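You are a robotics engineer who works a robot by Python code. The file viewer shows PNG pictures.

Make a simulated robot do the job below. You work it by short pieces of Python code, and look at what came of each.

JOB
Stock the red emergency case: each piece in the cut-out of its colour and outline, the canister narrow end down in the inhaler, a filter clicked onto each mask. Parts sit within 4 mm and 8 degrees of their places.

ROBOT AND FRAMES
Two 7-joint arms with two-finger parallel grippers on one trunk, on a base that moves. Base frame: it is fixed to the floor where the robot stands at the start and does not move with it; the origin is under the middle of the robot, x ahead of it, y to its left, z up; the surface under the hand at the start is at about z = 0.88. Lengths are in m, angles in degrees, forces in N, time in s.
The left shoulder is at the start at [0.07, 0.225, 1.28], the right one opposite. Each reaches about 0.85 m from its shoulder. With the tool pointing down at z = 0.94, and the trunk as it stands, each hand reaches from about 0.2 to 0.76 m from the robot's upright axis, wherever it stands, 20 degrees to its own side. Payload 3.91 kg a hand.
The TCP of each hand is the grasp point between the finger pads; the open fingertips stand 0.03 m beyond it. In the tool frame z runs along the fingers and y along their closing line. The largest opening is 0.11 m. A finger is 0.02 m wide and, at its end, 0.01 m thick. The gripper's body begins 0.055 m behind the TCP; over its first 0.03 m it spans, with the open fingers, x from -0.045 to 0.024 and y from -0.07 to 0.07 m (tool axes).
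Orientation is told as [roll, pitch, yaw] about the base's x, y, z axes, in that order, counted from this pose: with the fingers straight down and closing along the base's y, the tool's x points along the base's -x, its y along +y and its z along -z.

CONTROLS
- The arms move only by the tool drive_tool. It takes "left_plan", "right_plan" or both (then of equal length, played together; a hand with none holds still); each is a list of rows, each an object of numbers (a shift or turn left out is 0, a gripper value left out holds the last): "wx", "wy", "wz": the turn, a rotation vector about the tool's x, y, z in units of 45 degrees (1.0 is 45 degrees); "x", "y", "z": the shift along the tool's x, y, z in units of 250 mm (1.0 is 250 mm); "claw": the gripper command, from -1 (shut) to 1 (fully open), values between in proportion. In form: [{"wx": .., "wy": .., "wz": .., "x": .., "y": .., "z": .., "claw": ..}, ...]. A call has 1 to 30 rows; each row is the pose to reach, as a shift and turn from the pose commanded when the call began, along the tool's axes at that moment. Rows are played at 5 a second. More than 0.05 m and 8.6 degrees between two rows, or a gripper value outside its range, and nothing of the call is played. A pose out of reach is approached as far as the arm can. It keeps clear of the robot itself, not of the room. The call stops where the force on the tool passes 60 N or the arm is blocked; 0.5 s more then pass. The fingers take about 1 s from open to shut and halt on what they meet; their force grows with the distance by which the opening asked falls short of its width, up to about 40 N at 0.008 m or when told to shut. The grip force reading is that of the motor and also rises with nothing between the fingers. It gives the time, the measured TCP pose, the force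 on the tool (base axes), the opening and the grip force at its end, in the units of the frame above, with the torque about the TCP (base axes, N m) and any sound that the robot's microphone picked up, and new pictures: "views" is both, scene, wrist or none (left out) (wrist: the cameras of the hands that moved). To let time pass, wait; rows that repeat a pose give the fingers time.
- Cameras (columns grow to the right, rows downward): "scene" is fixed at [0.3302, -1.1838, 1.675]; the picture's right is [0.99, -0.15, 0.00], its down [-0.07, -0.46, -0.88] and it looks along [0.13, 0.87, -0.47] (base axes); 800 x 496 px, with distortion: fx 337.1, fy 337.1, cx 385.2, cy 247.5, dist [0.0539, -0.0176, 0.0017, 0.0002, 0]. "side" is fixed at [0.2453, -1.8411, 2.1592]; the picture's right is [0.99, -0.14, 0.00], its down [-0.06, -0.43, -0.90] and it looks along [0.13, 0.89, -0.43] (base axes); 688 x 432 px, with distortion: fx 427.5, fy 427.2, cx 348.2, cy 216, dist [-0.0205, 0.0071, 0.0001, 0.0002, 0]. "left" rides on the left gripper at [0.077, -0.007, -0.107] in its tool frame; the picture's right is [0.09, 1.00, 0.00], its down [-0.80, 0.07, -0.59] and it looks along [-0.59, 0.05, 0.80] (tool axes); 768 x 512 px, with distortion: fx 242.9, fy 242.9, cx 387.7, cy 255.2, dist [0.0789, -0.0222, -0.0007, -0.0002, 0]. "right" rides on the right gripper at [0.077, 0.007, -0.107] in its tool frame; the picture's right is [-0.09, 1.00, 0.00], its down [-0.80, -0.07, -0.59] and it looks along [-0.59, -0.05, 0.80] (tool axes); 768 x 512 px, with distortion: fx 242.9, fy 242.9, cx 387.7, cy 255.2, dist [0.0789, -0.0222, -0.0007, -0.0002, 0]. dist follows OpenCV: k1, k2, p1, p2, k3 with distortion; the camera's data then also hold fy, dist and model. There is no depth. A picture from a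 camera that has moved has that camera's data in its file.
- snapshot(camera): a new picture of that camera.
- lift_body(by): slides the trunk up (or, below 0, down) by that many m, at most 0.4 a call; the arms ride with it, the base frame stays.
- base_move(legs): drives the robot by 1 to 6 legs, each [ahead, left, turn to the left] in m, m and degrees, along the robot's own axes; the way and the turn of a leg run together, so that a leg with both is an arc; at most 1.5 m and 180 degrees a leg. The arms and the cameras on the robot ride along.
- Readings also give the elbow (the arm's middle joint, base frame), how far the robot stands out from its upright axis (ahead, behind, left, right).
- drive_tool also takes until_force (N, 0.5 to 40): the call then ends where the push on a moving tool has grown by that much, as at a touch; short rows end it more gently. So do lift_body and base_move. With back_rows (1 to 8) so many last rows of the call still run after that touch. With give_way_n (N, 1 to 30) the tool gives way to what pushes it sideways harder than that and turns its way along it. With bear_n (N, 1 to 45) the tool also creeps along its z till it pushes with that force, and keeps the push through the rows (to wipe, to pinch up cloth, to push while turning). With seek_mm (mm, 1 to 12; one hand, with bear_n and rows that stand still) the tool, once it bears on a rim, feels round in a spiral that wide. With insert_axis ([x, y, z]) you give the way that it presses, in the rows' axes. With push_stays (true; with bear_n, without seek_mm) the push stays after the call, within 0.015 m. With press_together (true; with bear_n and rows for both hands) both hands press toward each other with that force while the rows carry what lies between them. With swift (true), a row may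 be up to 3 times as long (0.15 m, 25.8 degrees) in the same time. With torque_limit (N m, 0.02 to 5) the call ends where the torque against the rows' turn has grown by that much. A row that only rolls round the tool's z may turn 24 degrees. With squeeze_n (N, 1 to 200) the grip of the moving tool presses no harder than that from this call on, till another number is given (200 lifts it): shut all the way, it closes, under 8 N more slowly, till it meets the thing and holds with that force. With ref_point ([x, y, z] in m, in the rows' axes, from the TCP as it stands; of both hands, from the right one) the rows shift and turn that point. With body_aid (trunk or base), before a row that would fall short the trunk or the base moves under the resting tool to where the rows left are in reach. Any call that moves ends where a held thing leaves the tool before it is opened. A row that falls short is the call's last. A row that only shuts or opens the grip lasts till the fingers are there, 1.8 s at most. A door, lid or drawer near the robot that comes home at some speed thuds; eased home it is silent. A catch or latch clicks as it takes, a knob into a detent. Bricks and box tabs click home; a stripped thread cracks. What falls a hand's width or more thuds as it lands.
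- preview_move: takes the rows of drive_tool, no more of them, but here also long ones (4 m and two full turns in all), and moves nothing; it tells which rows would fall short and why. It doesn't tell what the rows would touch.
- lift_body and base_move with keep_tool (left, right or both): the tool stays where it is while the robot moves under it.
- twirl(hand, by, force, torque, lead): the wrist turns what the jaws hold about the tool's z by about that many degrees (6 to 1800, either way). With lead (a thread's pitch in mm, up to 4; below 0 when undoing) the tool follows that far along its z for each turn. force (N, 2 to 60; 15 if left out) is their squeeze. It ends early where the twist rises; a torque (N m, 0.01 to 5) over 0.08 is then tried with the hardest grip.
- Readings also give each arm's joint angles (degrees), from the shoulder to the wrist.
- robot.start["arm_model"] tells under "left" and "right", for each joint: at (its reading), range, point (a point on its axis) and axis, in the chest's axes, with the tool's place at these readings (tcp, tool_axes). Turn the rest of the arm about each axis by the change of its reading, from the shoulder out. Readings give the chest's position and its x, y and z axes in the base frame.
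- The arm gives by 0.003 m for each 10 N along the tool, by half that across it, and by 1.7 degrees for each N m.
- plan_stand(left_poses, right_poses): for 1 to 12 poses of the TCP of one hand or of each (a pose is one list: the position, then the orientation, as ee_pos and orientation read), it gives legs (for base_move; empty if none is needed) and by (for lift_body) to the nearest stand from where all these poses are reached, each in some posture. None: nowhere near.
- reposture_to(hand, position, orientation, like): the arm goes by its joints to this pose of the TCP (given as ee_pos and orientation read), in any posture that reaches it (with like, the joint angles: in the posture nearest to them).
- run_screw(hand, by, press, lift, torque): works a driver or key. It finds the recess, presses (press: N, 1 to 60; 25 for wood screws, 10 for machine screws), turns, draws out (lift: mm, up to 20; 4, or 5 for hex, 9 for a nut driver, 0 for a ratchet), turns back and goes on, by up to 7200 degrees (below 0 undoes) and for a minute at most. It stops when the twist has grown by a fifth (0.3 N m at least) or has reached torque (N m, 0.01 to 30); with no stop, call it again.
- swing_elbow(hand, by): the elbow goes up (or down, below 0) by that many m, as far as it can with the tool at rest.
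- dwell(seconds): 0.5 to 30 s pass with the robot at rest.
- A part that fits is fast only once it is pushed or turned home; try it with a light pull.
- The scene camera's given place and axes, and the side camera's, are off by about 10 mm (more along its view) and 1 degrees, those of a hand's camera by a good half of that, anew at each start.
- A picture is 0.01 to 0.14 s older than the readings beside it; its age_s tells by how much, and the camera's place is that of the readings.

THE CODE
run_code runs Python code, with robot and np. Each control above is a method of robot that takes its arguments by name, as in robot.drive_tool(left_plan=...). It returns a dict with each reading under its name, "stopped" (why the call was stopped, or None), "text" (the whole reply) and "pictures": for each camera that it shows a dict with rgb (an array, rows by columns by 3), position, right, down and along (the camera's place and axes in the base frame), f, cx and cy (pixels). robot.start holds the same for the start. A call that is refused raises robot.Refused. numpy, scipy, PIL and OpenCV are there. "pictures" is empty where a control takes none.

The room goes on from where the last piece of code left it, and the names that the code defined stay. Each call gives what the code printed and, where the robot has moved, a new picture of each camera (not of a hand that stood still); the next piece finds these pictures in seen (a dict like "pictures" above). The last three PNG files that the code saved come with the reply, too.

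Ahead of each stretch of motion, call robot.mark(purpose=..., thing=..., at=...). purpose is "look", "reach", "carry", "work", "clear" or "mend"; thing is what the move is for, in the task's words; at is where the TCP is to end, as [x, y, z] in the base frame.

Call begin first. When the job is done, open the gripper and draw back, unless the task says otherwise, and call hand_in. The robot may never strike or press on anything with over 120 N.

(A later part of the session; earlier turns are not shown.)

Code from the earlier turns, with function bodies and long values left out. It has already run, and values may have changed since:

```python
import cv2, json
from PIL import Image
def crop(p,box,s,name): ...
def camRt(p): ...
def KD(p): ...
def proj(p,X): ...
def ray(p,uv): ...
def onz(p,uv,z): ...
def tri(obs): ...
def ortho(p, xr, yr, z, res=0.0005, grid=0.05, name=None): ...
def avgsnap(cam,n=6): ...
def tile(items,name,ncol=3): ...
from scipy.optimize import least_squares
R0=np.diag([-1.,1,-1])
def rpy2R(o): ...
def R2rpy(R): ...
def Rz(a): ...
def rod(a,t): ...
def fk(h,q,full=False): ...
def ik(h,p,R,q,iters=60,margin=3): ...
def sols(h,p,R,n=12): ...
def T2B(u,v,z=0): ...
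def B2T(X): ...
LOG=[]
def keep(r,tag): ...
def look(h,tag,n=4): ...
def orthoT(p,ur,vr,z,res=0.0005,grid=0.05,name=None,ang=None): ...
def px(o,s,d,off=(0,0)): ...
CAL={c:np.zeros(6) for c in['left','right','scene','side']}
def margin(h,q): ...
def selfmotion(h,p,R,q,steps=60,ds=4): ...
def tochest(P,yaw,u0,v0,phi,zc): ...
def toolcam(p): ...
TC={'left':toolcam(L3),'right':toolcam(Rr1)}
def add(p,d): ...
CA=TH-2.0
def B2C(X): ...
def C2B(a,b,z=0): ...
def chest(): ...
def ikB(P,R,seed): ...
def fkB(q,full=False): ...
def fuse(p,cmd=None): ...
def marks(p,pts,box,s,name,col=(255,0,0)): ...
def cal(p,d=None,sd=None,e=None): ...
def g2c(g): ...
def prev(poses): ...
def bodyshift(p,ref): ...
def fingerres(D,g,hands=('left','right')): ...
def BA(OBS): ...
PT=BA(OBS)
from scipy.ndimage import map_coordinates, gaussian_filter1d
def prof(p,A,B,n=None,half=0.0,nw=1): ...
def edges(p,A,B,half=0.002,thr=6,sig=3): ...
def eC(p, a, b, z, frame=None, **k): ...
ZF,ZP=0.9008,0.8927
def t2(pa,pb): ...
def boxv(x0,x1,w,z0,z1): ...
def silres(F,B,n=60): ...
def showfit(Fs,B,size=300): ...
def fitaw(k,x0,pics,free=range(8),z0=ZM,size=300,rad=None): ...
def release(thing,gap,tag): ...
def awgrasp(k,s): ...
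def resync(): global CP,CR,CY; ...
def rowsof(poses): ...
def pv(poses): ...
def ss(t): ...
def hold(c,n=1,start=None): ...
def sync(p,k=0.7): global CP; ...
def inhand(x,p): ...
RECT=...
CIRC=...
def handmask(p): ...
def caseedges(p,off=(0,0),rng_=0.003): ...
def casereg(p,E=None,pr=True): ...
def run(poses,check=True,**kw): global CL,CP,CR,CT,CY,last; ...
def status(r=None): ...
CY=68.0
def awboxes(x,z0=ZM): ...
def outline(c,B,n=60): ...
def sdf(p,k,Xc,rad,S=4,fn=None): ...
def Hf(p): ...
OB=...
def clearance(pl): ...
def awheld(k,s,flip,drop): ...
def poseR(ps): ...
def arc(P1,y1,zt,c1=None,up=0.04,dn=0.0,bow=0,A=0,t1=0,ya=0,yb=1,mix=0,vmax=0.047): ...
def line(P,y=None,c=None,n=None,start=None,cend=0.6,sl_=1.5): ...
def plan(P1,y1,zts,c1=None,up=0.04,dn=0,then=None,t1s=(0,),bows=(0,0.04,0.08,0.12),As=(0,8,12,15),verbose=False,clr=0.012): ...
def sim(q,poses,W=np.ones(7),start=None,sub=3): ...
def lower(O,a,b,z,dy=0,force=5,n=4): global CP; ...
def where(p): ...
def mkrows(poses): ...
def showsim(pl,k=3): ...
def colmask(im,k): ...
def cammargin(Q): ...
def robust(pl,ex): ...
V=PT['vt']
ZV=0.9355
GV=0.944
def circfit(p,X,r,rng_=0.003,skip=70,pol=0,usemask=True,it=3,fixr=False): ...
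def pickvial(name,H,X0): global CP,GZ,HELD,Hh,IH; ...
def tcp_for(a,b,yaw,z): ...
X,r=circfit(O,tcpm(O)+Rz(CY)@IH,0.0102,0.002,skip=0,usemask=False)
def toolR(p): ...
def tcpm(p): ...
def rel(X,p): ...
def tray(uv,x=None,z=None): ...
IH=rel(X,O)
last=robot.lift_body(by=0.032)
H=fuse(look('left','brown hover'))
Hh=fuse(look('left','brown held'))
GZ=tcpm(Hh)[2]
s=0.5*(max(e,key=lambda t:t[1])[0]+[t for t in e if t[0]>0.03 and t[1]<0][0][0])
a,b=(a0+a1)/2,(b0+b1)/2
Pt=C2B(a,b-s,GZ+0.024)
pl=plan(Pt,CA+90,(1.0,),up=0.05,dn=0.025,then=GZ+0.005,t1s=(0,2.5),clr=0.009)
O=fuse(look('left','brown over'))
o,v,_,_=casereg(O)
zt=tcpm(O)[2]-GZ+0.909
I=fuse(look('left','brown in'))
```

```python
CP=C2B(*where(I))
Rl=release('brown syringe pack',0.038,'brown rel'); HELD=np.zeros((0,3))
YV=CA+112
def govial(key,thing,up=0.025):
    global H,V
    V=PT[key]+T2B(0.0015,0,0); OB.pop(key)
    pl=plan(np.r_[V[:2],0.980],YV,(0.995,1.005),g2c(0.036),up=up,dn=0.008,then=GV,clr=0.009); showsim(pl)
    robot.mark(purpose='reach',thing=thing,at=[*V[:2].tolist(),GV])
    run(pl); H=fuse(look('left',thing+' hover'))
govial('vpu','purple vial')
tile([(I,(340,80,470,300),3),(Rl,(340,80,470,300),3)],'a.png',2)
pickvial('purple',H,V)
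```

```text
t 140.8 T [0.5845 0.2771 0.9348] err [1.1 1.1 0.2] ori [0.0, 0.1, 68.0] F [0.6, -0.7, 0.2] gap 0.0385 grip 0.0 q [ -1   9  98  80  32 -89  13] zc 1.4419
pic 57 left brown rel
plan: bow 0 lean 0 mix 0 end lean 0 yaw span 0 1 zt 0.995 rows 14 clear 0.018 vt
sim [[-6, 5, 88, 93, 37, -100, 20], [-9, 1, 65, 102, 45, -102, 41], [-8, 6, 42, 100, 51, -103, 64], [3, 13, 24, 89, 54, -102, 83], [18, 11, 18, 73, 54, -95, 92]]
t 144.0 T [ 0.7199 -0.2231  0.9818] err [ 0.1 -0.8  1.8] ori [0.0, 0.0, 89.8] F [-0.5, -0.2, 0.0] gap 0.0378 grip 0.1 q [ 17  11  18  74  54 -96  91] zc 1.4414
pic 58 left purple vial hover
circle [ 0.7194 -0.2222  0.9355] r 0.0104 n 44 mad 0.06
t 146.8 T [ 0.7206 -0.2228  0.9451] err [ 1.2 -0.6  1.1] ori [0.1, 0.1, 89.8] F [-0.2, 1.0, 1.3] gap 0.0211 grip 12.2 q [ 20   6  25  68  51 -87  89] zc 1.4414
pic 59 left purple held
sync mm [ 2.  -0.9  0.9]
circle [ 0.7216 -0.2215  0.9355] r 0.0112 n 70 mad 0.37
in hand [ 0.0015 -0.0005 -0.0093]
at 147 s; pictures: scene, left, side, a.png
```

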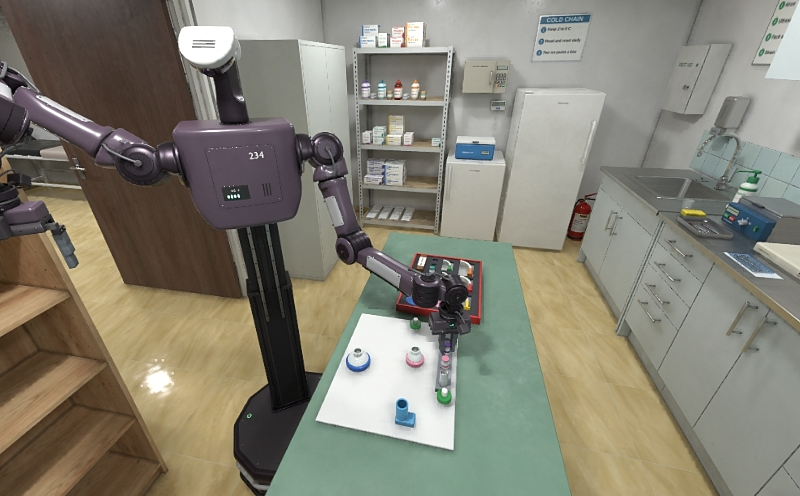

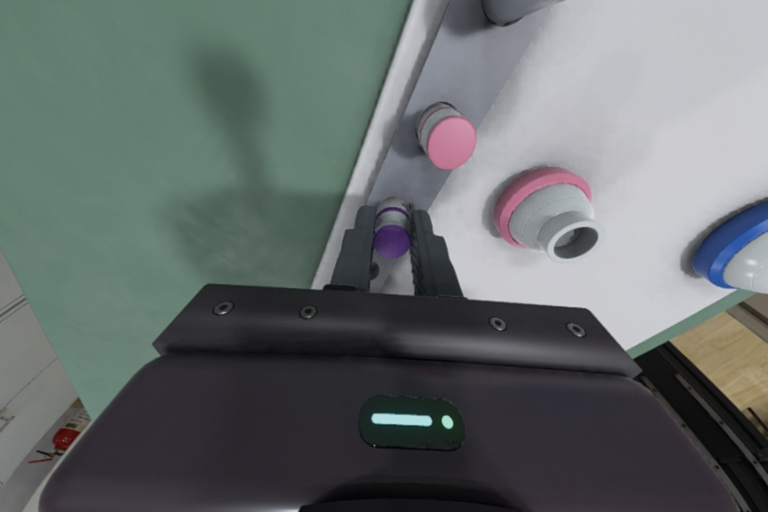

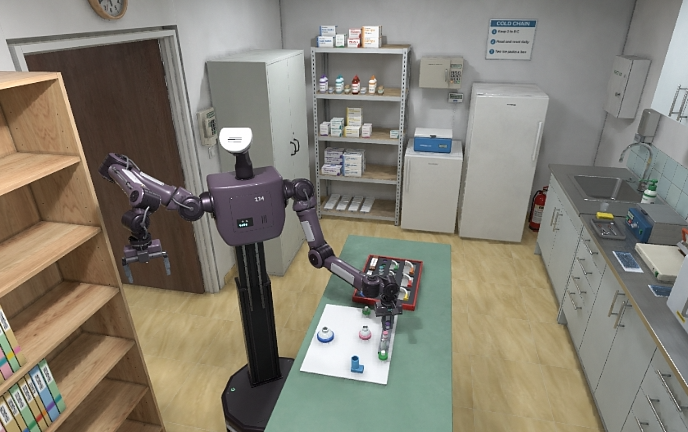

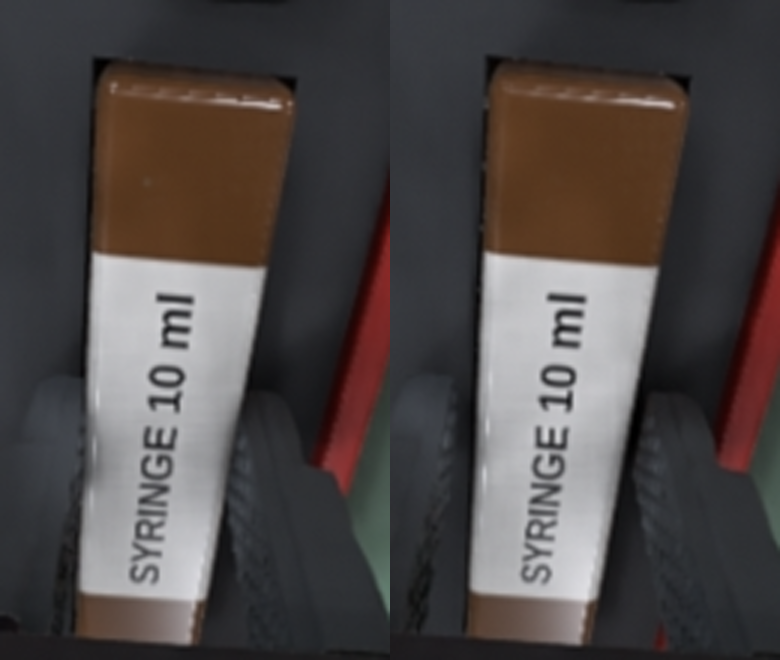

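```python
def capinhand(p):
    X,r=circfit(p,tcpm(p)+toolR(p)@R0@IH,0.0102,0.002,skip=75,usemask=False,fixr=True); return rel(X,p)
def bottominhand(p,zb,r,x0):
    # near rim of a held cylinder's bottom, in the hand's frame
    c=cal(TC['left'],CAL['left'],None,np.zeros(6)); rgb=p['rgb'].astype(float); A=[];B=[]; s=np.linspace(-.003,.003,61); X=np.array([-x0[0],x0[1],zb])
    for t in np.radians(np.linspace(-75,75,25)):
        n=np.array([np.cos(t),np.sin(t),0]); uv=proj(c,X+np.outer(r+s,n))
        I=np.stack([map_coordinates(rgb[...,j],[uv[:,1],uv[:,0]],order=3,prefilter=False) for j in range(3)],-1)
        g=-gaussian_filter1d(I.mean(1),2,order=1); j=g.argmax()
        if 0<j<60: A.append(n[:2]);B.append(s[j])
    A=np.array(A);B=np.array(B); v=least_squares(lambda v:(A@v-B)/0.0002,np.zeros(2),loss='cauchy').x
    return np.array([-(X[0]+v[0]),X[1]+v[1]])
print('teal bottom',bottominhand(LOG[50],0.058,0.0108,[-0.0009,-0.0004]))
def carryvial(name,thing):
    global O,IH,a,b
    IH=capinhand(Hh); a,b,_=CIRC[name]
    Pt=tcp_for(a,b,CY,GZ+0.021)
    pl=plan(Pt,CY,(1.015,1.025),up=0.058,dn=0.03,then=GZ+0.005,clr=0.009); showsim(pl)
    robot.mark(purpose='carry',thing=thing+' to its hole',at=[*Pt[:2].tolist(),GZ+0.006])
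    run(pl)
    O=fuse(look('left',name+' over')); casereg(O); IH=capinhand(O); bt=bottominhand(O,GZ-0.8868,0.0108,IH); print('cap',IH.round(4),'bottom',bt.round(4))
    print(where(O),B2C(tcp_for(a,b,CY,0)))
    tile([(Hh,(340,160,450,300),5),(O,(340,160,450,300),5)],'a.png',2)
carryvial('purple','purple vial')
```

```text
teal bottom [-0.00092603  0.00110712]
circle [ 0.7209 -0.2203  0.9355] r 0.0102 n 40 mad 0.24
plan: bow 0 lean 0 mix 0 end lean 0 yaw span 0 1 zt 1.015 rows 15 clear 0.013 vt
sim [[8, 17, 18, 86, 57, -106, 88], [-5, 14, 37, 96, 57, -108, 73], [-9, 11, 59, 95, 53, -107, 55], [-7, 17, 81, 84, 47, -103, 38], [-3, 24, 96, 66, 39, -90, 30]]
t 150.5 T [0.6418 0.3225 0.9646] err [ 2.3 -0.2 -1.2] ori [-0.1, 0.1, 89.8] F [1.0, 0.2, 0.6] gap 0.0211 grip 11.9 q [ -2  24  97  65  38 -89  30] zc 1.4413
pic 60 left purple over
purple over n 58 case seen at offset mm [-0.58  0.18] deg 0.23 dz 0.51 mad 0.31
circle [0.6405 0.3243 0.9554] r 0.0102 n 41 mad 0.19
cap [ 0.0023 -0.     -0.0093] bottom [0.0026 0.0011]
[0.6302 0.3441 0.9642] [0.62786769 0.34540364 0.        ]
at 150 s; pictures: scene, left, side, a.png
```

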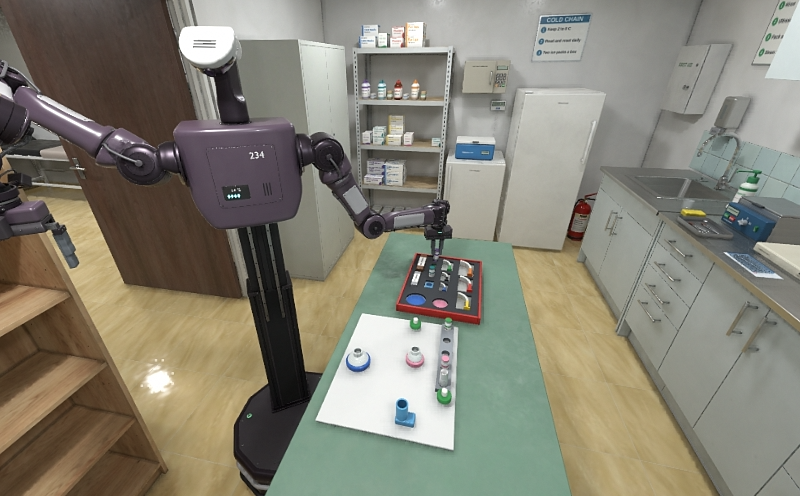

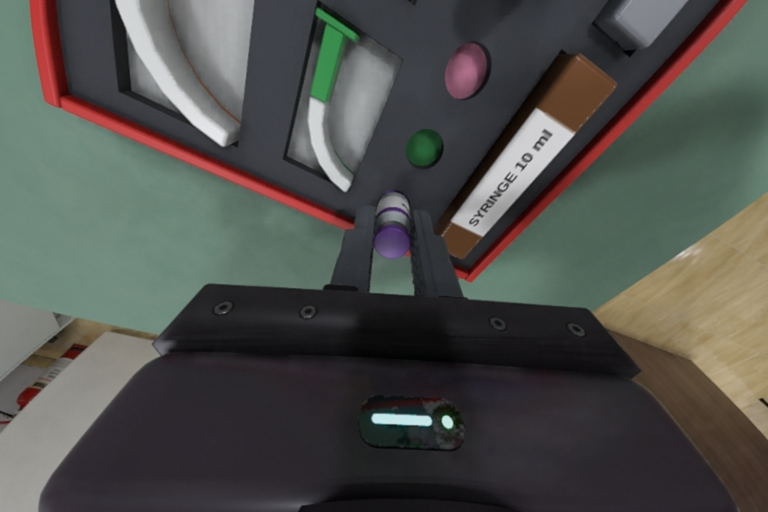

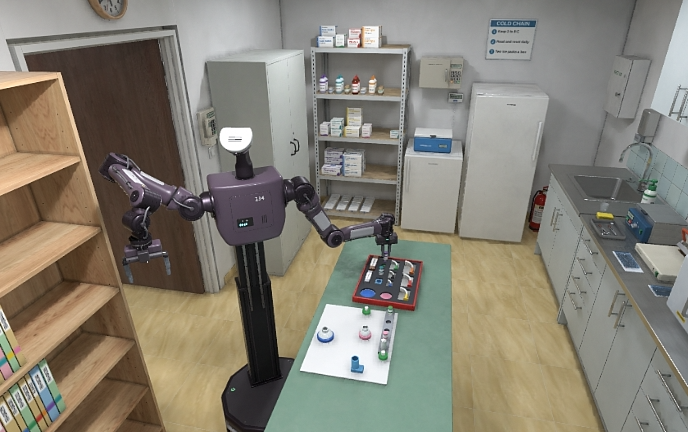

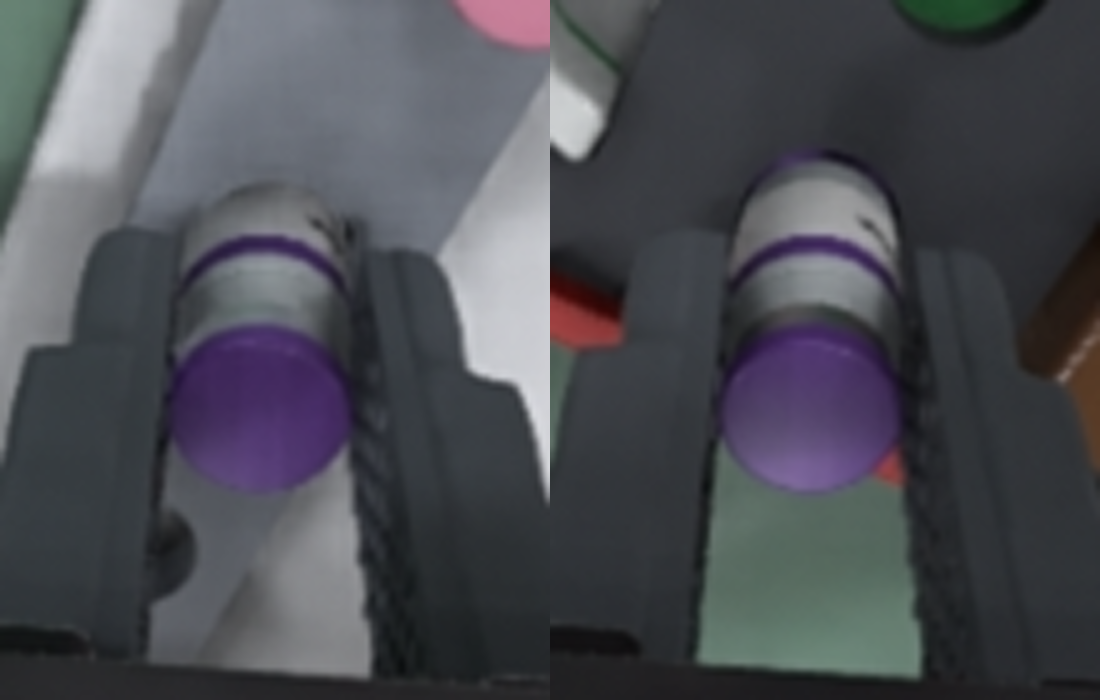

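```python
ZR=0.9072
RIM=[0.5305,0.8257,-0.0137,0.381]
def rimedges(p):
    c=cal(p); cc=B2C(c['position']); hm=handmask(p); f=p['rgb'].astype(float); red=(f[...,0]-f[...,1])/(f[...,0]+f[...,1]+30)*200; out=[]; s=np.linspace(-.004,.004,81); M=Rz(CA)
    for i,n in enumerate(((-1,0),(1,0),(0,-1),(0,1))):
        n=np.array(n,float)
        for t in np.linspace(0.04,0.96,24):
            x=np.array([RIM[i],RIM[2]+t*(RIM[3]-RIM[2])]) if i<2 else np.array([RIM[0]+t*(RIM[1]-RIM[0]),RIM[i]])
            if (x-cc[:2])@n<0.01: continue
            uv=proj(c,np.c_[x+np.outer(s,n),np.full(81,ZR)]@M.T)
            if uv.min()<3 or uv[:,0].max()>764 or uv[:,1].max()>500 or hm[uv[:,1].astype(int),uv[:,0].astype(int)].any() or np.linalg.norm(uv[0]-uv[-1])<4: continue
            I=map_coordinates(red,[uv[:,1],uv[:,0]],order=3,prefilter=False)
            if I[0:15].max()<45 or I[-1]>0: continue
            lv=0.5*(I[:40].max()+I[-1]); j=np.where(I>lv)[0][-1]
            if j<80: out.append(('rim',i,x,n,s[j]+(I[j]-lv)/(I[j]-I[j+1])*1e-4,cc,False))
    return out
_ce=caseedges
acc={i:[] for i in range(4)}
for p in LOG:
    if p['hand']=='left' and (p['tag'].endswith((' over',' in')) or p['tag'] in('mid2',)) and 'purple' not in p['tag']:
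        o,v,r,E=casereg(p,pr=False); x0=B2C(tcpm(p))[:2]
        for e in rimedges(p):
            k,i,x,n,d,cc,w=e; acc[i].append(d-np.array([n[0],n[1],n@np.array([-(x-x0)[1],(x-x0)[0]]),n@(x-cc[:2])/(cc[2]-ZF)])@v)
for i in range(4):
    if len(acc[i])>5: print(i,len(acc[i]),np.median(acc[i])*1000,np.percentile(acc[i],[25,75])*1000); RIM[i]+=np.median(acc[i])*(1 if i%2 else -1)
FILLED={'gray','brown','teal','purple'}
def caseedges(p): return [e for e in _ce(p) if e[0] not in FILLED]+rimedges(p)
o,v,r,E=casereg(O); print(where(O))
def overlay(p,ar,br,res=0.0002,name='a.png',z=ZF):
    o,v,r,E=casereg(p,pr=False); im=orthoT(cal(p),ar,br,z+v[3]*0,res,0,None,CA).copy(); x0=B2C(tcpm(p))[:2]
    def T(x):
        x=np.array(x); x=x+v[:2]+v[2]*np.array([-(x-x0)[1],(x-x0)[0]])+v[3]*(x-E[0][5][:2])/(E[0][5][2]-ZF); return (int((br[1]-x[1])/res),int((ar[1]-x[0])/res))
    for k,(a0,a1,b0,b1) in RECT.items():
        for t in np.linspace(0,1,25):
            for x in((a0,b0+t*(b1-b0)),(a1,b0+t*(b1-b0)),(a0+t*(a1-a0),b0),(a0+t*(a1-a0),b1)): cv2.circle(im,T(x),1,(255,255,0),-1)
    for k,(a,b,r) in CIRC.items():
        for t in np.linspace(0,6.28,36): cv2.circle(im,T((a+r*np.cos(t),b+r*np.sin(t))),1,(255,255,0),-1)
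    Image.fromarray(im).save(name)
overlay(O,(0.56,0.74),(0.24,0.40),0.00016)
```

```text
0 156 -0.0608801092372845 [-0.35009116  0.16789042]
1 139 0.8144846357128374 [0.5451262  1.12637684]
3 32 -1.1454839994918677 [-1.32932221 -0.99283744]
purple over n 68 case seen at offset mm [-0.04  0.6 ] deg -0.19 dz -0.09 mad 0.19
[0.6297 0.3437 0.9648]
at 150 s; pictures: a.png
```

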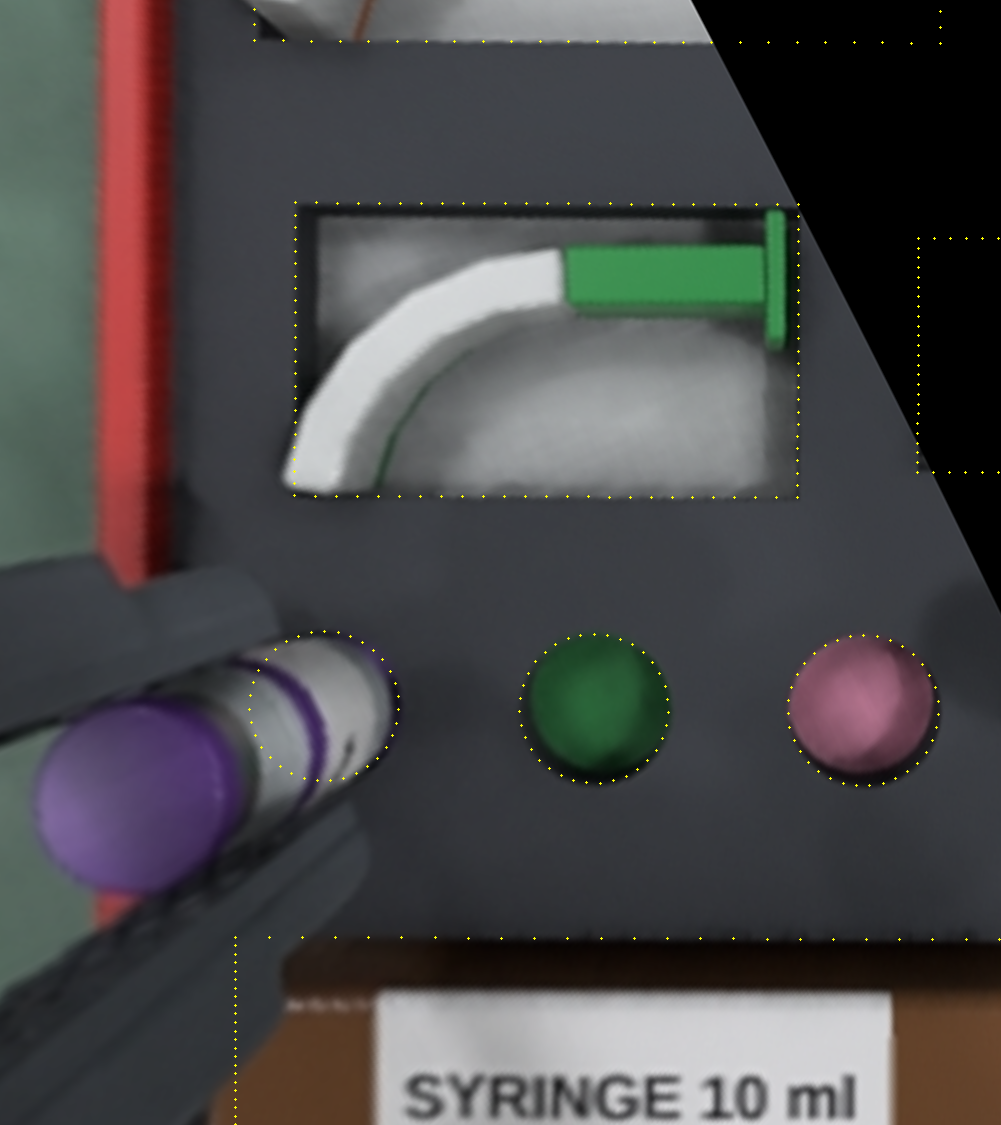

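```python
import inspect
IH[1]=0.0005; T_=B2C(tcp_for(a,b,CY,0)); print(T_)
print(lower(O,T_[0]+0.0004,T_[1],GZ+0.002,n=5,force=4))
I=fuse(look('left','purple in')); print(where(I), GZ+0.0057)
tile([(I,(300,120,490,320),4)],'a.png',1)
```

```text
[0.62835595 0.34560091 0.        ]
shift mm [-0.9  1.9] z meas 0.9648
t 152.0 T [0.6407 0.3257 0.9511] err [0.3 2.2 0. ] ori [0.2, 0.1, 89.8] F [1.1, -0.3, 1.1] gap 0.0211 grip 12.4 q [ -2  26  99  62  37 -86  30] zc 1.4413
    ["stopped in row 5 (left hand): the force on the tool changed by as much as was asked; the commanded pose now lies on the row's line, as far along as the tool got"]
stopped in row 5 (left hand): the force on the tool changed by as much as was asked; the commanded pose now lies on the row's line, as far along as the tool got
pic 61 left purple in
[0.6293 0.3469 0.9504] 0.9505458303625369
at 152 s; pictures: scene, left, side, a.png
```

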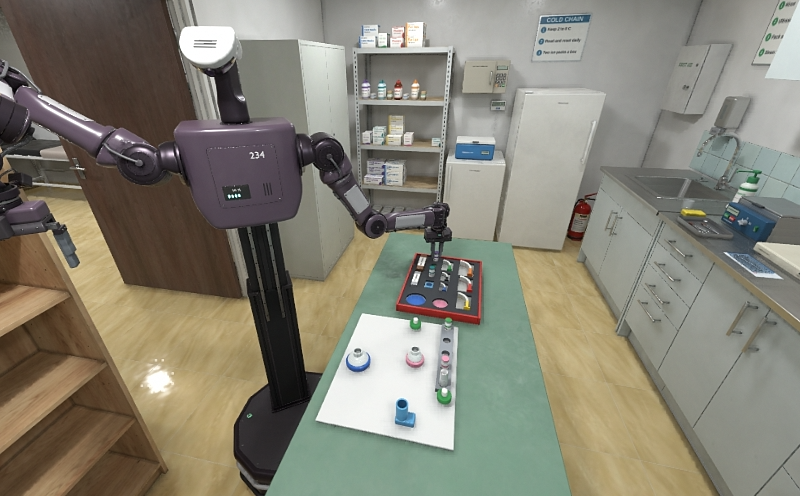

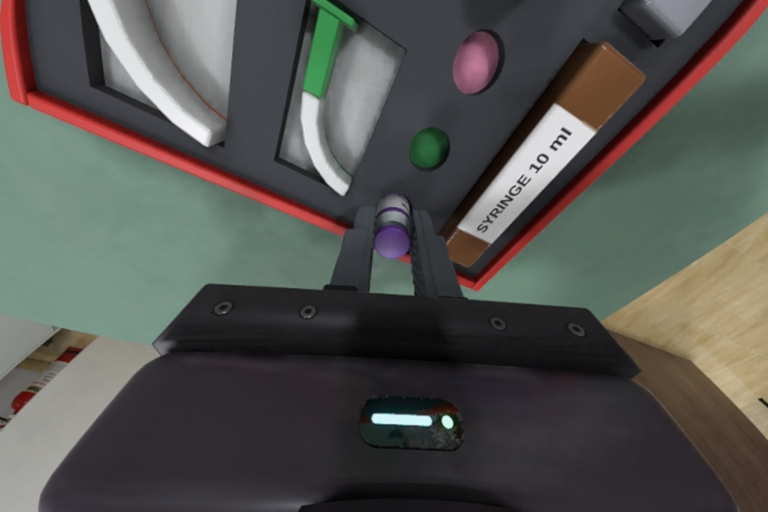

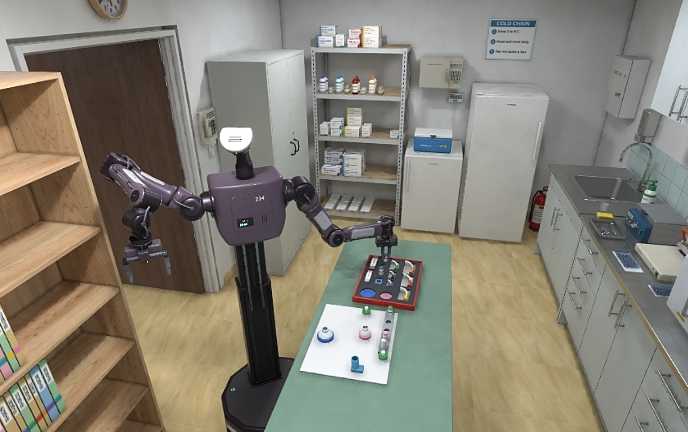

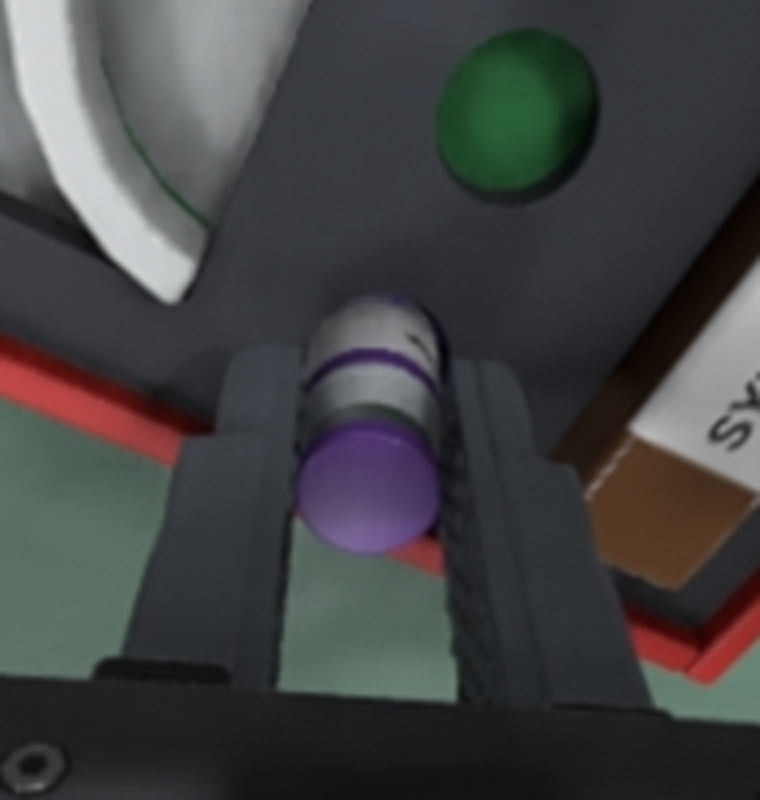

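```python
CP=C2B(*where(I)); R_=release('purple vial',0.031,'purple released'); HELD=np.zeros((0,3)); OB['vpu']=(C2B(*CIRC['purple'][:2])[:2],0.011,0.942)
govial('vg','green vial',up=0.035)
X,r=circfit(H,np.r_[V[:2],ZV],0.0103,0.004); print(X-np.r_[V[:2],ZV],r)
tile([(R_,(300,120,490,320),3),(H,(300,100,490,300),3)],'a.png',2)
```

```text
t 153.3 T [0.6412 0.3262 0.9521] err [0.2 1.5 1.7] ori [0.2, 0.1, 89.8] F [-0.7, -1.1, -0.2] gap 0.031 grip 0.1 q [ -2  25  98  62  37 -87  30] zc 1.4413
pic 62 left purple released
Traceback (most recent call last):
  File "code88", line 2, in <module>
    govial('vg','green vial',up=0.035)
    ~~~~~~^^^^^^^^^^^^^^^^^^^^^^^^^^^^
  File "code83", line 8, in govial
    pl=plan(np.r_[V[:2],0.980],YV,(0.995,1.005),g2c(0.036),up=up,dn=0.008,then=GV,clr=0.009); showsim(pl)
  File "code51", line 65, in plan
    raise RuntimeError('no plan')
RuntimeError: no plan
at 153 s; pictures: scene, left, side
```

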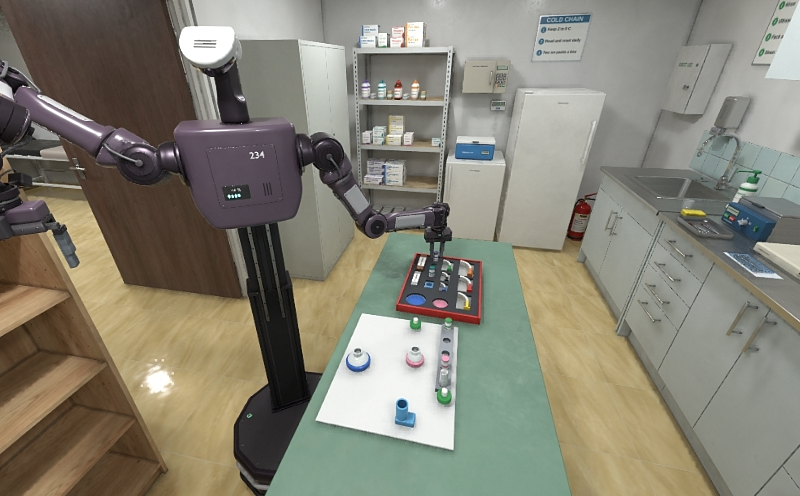

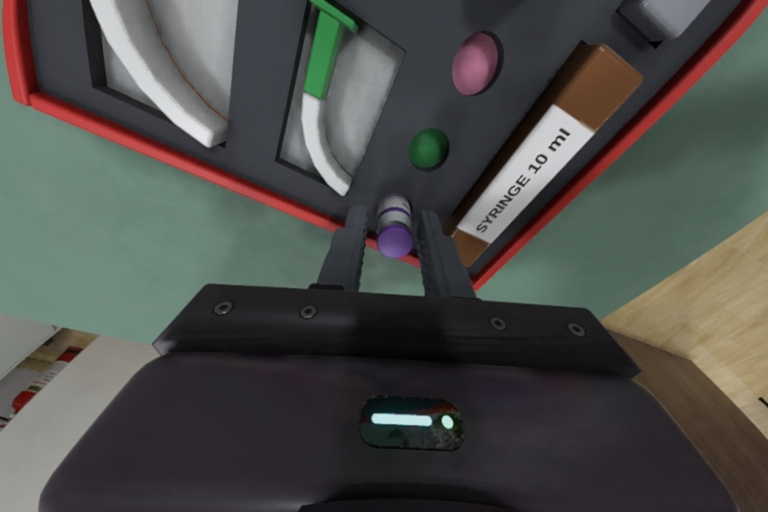

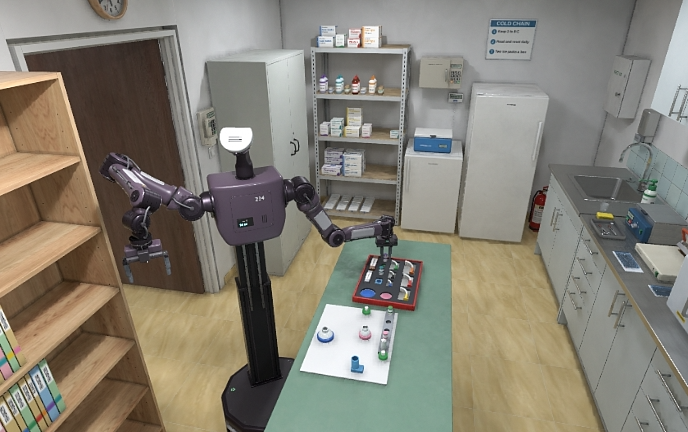

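```python
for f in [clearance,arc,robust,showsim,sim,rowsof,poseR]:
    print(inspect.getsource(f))
ob=OB.pop('vpu')
pl=plan(np.r_[V[:2],0.980],YV,(0.995,1.005),g2c(0.036),up=0.035,dn=0.008,then=GV,clr=0.009,verbose=True); showsim(pl)
for p in pl: print(B2C(p[0]).round(4),round(p[1],1),round(p[2],2),np.round(p[3],1))
```

```text
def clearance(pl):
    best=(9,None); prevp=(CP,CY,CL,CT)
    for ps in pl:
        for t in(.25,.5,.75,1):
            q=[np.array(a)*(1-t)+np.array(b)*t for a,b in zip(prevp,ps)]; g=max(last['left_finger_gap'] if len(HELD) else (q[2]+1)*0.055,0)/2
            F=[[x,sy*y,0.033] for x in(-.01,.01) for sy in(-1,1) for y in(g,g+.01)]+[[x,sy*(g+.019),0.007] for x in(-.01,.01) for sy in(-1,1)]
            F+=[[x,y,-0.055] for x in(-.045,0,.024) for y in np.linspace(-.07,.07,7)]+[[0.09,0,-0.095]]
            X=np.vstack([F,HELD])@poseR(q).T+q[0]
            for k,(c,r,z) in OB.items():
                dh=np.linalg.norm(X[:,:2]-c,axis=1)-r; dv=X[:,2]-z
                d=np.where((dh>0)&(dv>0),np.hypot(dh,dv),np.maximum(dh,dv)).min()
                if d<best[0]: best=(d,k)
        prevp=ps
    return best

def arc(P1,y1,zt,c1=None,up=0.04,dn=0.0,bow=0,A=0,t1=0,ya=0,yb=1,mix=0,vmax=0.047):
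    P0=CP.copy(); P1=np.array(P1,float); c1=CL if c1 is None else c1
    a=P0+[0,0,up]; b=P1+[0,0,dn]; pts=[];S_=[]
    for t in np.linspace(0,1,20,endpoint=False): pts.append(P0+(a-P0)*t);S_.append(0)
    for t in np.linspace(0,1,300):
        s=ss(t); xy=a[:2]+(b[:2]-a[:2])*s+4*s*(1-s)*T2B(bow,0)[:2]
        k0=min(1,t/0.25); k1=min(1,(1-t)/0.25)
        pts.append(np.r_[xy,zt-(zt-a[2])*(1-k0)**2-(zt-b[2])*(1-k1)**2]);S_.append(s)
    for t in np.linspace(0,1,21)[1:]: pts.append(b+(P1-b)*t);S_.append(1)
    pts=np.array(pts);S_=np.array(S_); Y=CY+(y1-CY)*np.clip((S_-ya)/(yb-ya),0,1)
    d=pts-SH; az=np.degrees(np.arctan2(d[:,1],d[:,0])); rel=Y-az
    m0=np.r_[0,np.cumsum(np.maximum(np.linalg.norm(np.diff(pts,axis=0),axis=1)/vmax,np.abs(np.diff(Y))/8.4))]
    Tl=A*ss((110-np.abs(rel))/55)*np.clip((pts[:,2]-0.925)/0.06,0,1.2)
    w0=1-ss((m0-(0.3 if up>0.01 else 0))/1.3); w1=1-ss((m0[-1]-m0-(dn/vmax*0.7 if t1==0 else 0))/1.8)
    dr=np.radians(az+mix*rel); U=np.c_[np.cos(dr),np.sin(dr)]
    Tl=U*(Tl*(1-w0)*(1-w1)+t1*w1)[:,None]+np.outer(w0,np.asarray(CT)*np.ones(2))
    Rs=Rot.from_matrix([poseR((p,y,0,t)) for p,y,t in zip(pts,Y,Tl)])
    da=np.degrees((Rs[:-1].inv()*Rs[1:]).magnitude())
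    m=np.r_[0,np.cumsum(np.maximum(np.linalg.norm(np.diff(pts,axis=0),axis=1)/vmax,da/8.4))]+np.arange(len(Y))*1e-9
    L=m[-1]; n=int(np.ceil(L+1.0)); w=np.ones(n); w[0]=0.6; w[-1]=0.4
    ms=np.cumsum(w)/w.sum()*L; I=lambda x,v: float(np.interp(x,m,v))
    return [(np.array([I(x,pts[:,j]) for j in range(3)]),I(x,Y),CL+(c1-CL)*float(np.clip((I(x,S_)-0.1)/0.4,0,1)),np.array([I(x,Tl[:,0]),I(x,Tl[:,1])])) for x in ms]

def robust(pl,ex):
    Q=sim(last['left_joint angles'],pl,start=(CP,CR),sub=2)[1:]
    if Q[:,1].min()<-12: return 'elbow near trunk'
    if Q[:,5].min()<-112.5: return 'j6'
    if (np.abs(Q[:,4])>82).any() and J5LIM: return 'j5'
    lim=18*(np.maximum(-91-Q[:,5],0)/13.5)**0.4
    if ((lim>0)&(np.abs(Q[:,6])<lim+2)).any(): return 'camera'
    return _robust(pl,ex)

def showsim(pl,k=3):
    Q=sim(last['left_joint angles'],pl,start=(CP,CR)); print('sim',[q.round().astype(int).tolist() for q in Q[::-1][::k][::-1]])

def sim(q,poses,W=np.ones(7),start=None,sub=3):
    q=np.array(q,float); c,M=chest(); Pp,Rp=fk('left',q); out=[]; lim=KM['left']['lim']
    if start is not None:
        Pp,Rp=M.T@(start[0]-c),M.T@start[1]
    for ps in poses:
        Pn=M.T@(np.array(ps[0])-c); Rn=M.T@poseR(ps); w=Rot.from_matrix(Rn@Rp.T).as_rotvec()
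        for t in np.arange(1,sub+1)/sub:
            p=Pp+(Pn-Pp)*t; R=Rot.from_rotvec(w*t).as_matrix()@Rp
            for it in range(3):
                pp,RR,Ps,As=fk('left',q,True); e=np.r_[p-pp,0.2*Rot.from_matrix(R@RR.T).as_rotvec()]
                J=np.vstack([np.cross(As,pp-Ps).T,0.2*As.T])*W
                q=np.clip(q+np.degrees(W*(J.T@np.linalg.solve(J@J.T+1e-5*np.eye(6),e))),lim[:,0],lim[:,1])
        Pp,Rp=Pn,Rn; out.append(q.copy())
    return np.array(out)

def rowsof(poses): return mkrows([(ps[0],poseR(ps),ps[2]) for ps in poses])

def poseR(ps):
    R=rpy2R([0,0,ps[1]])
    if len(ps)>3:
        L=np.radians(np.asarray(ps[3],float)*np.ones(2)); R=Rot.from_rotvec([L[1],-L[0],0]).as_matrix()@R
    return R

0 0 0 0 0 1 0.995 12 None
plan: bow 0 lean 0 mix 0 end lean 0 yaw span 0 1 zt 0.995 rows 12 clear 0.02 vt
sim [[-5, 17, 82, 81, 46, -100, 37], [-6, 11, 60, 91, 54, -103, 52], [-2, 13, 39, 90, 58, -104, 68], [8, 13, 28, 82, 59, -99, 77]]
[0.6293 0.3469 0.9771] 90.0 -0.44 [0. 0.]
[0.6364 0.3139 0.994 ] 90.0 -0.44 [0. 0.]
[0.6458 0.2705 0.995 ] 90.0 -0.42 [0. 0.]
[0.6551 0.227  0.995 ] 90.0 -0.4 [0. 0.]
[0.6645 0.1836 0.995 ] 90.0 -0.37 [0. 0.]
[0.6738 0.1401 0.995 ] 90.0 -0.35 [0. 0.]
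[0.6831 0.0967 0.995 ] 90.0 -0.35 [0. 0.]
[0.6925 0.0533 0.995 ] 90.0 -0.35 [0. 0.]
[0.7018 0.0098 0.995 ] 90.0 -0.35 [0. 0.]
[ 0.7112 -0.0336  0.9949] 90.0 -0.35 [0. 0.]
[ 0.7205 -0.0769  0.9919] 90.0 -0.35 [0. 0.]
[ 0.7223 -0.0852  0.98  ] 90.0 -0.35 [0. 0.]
at 153 s; pictures: scene, side
```

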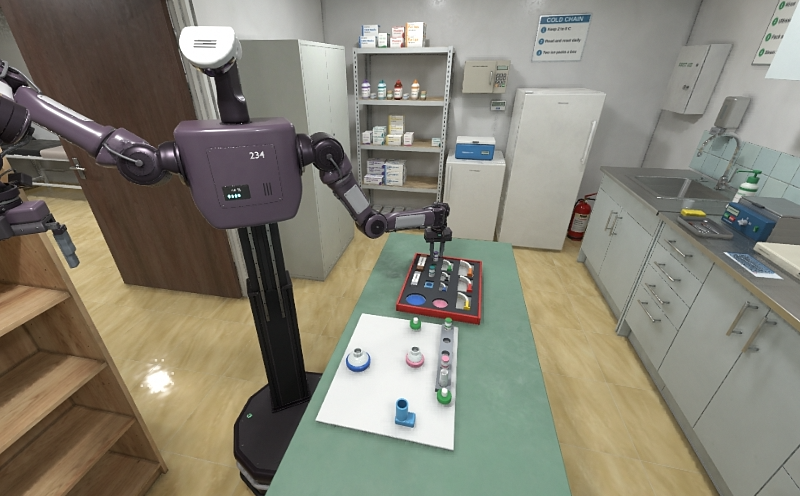

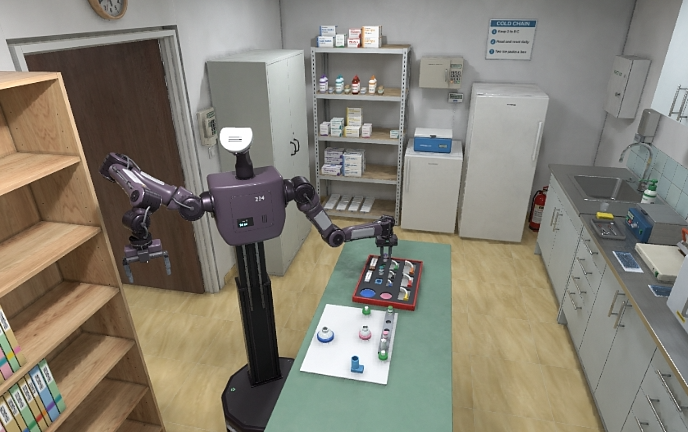

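```python
pl=plan(np.r_[V[:2],0.980],YV,(1.0,1.005),g2c(0.036),up=0.044,dn=0.008,then=GV,clr=0.009); showsim(pl)
print([B2C(p[0]).round(4) for p in pl[:3]])
robot.mark(purpose='reach',thing='green vial',at=[*V[:2].tolist(),GV])
run(pl); OB['vpu']=ob; H=fuse(look('left','green vial hover'))
X,r=circfit(H,np.r_[V[:2],ZV],0.0103,0.004); print(X-np.r_[V[:2],ZV],r)
tile([(H,(300,100,490,300),4)],'a.png',1)
```

```text
plan: bow 0 lean 0 mix 0 end lean 0 yaw span 0 1 zt 1.0 rows 12 clear 0.025 vt
sim [[-5, 17, 82, 81, 46, -100, 37], [-6, 12, 60, 91, 53, -104, 52], [-3, 14, 39, 91, 58, -105, 69], [8, 13, 28, 82, 58, -99, 77]]
[array([0.6293, 0.3469, 0.9776]), array([0.6351, 0.32  , 0.9991]), array([0.6446, 0.2757, 1.    ])]
t 156.8 T [ 0.7178 -0.1114  0.9826] err [-1.1 -1.   2.6] ori [0.0, 0.3, 89.8] F [-0.1, -0.2, -1.2] gap 0.036 grip 0.1 q [  7  13  30  82  58 -99  76] zc 1.4421
pic 63 left green vial hover
circle [ 0.7182 -0.1102  0.9355] r 0.0102 n 44 mad 0.11
[-0.00059009  0.00038691  0.        ] 0.01021594849846862
at 157 s; pictures: scene, left, side, a.png
```

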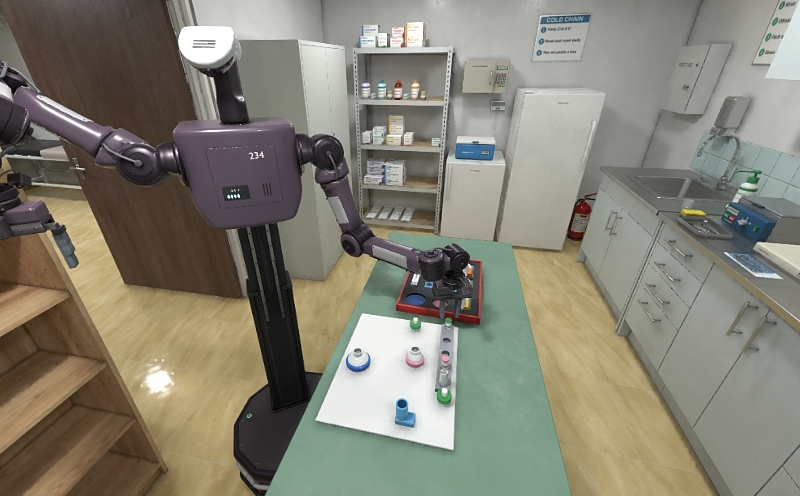

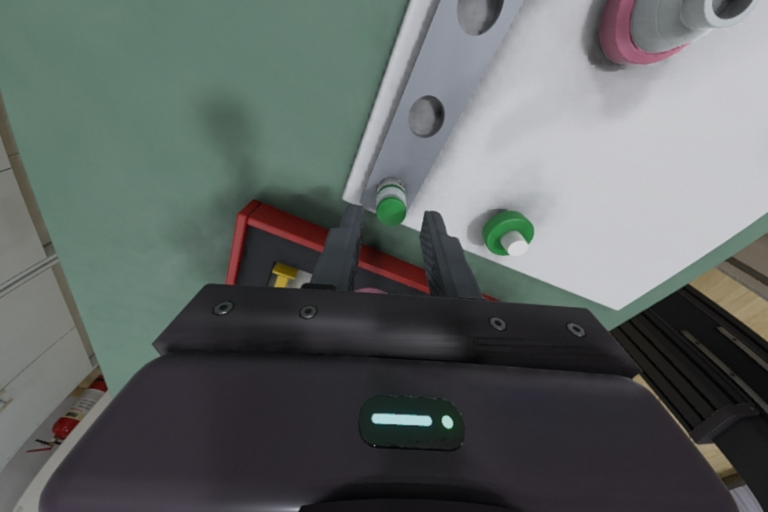

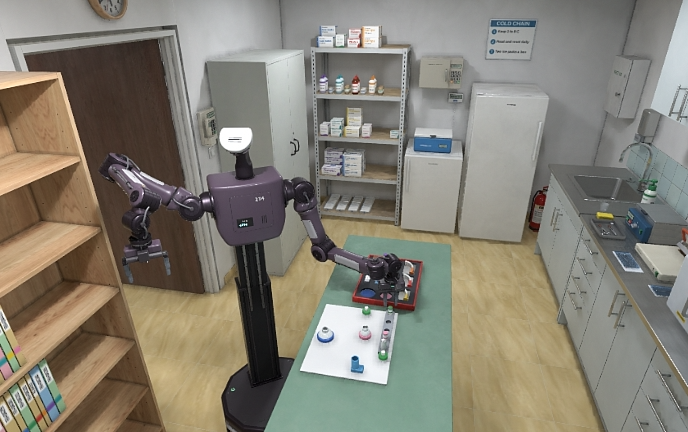

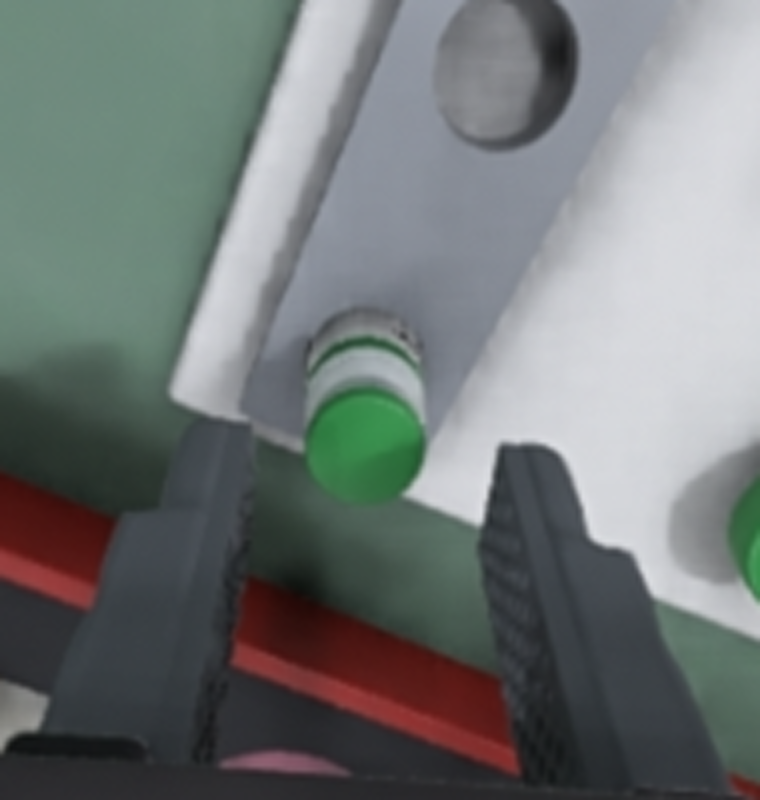

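```python
pickvial('green',H,V); print(last['left_finger_gap'])
assert 0.018<last['left_finger_gap']<0.024
carryvial('greenv','green vial')
```

```text
circle [ 0.7182 -0.1102  0.9355] r 0.0102 n 44 mad 0.11
t 159.9 T [ 0.7171 -0.1099  0.9433] err [-1.1  0.4 -0.7] ori [-0.3, 0.3, 89.7] F [2.5, -0.8, 0.2] gap 0.0212 grip 11.9 q [ 11   7  36  77  55 -89  73] zc 1.4421
pic 64 left green held
sync mm [-1.2 -0.1 -0.8]
circle [ 0.7169 -0.1115  0.9355] r 0.011 n 72 mad 0.22
in hand [-0.0009  0.0003 -0.0077]
0.0212
circle [ 0.7165 -0.1107  0.9355] r 0.0102 n 42 mad 0.13
plan: bow 0 lean 0 mix 0 end lean 0 yaw span 0 1 zt 1.015 rows 12 clear 0.015 vt
sim [[-2, 17, 32, 91, 59, -108, 74], [-9, 13, 52, 95, 57, -108, 57], [-9, 14, 75, 88, 52, -105, 40], [-2, 19, 90, 73, 46, -92, 29]]
t 162.8 T [0.6392 0.2838 0.9606] err [ 1.8  1.5 -3.6] ori [0.2, 0.3, 89.6] F [-0.5, -0.9, 0.1] gap 0.0211 grip 11.9 q [ -1  20  92  71  43 -92  30] zc 1.4433
pic 65 left greenv over
greenv over n 79 case seen at offset mm [-0.49 -0.36] deg -0.19 dz -0.82 mad 0.14
circle [0.6385 0.2835 0.9534] r 0.0102 n 42 mad 0.07
cap [-0.      0.0004 -0.0077] bottom [ 0.0002 -0.0003]
[0.6291 0.3062 0.9618] [0.62714454 0.30450642 0.        ]
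at 163 s; pictures: scene, left, side, a.png
```

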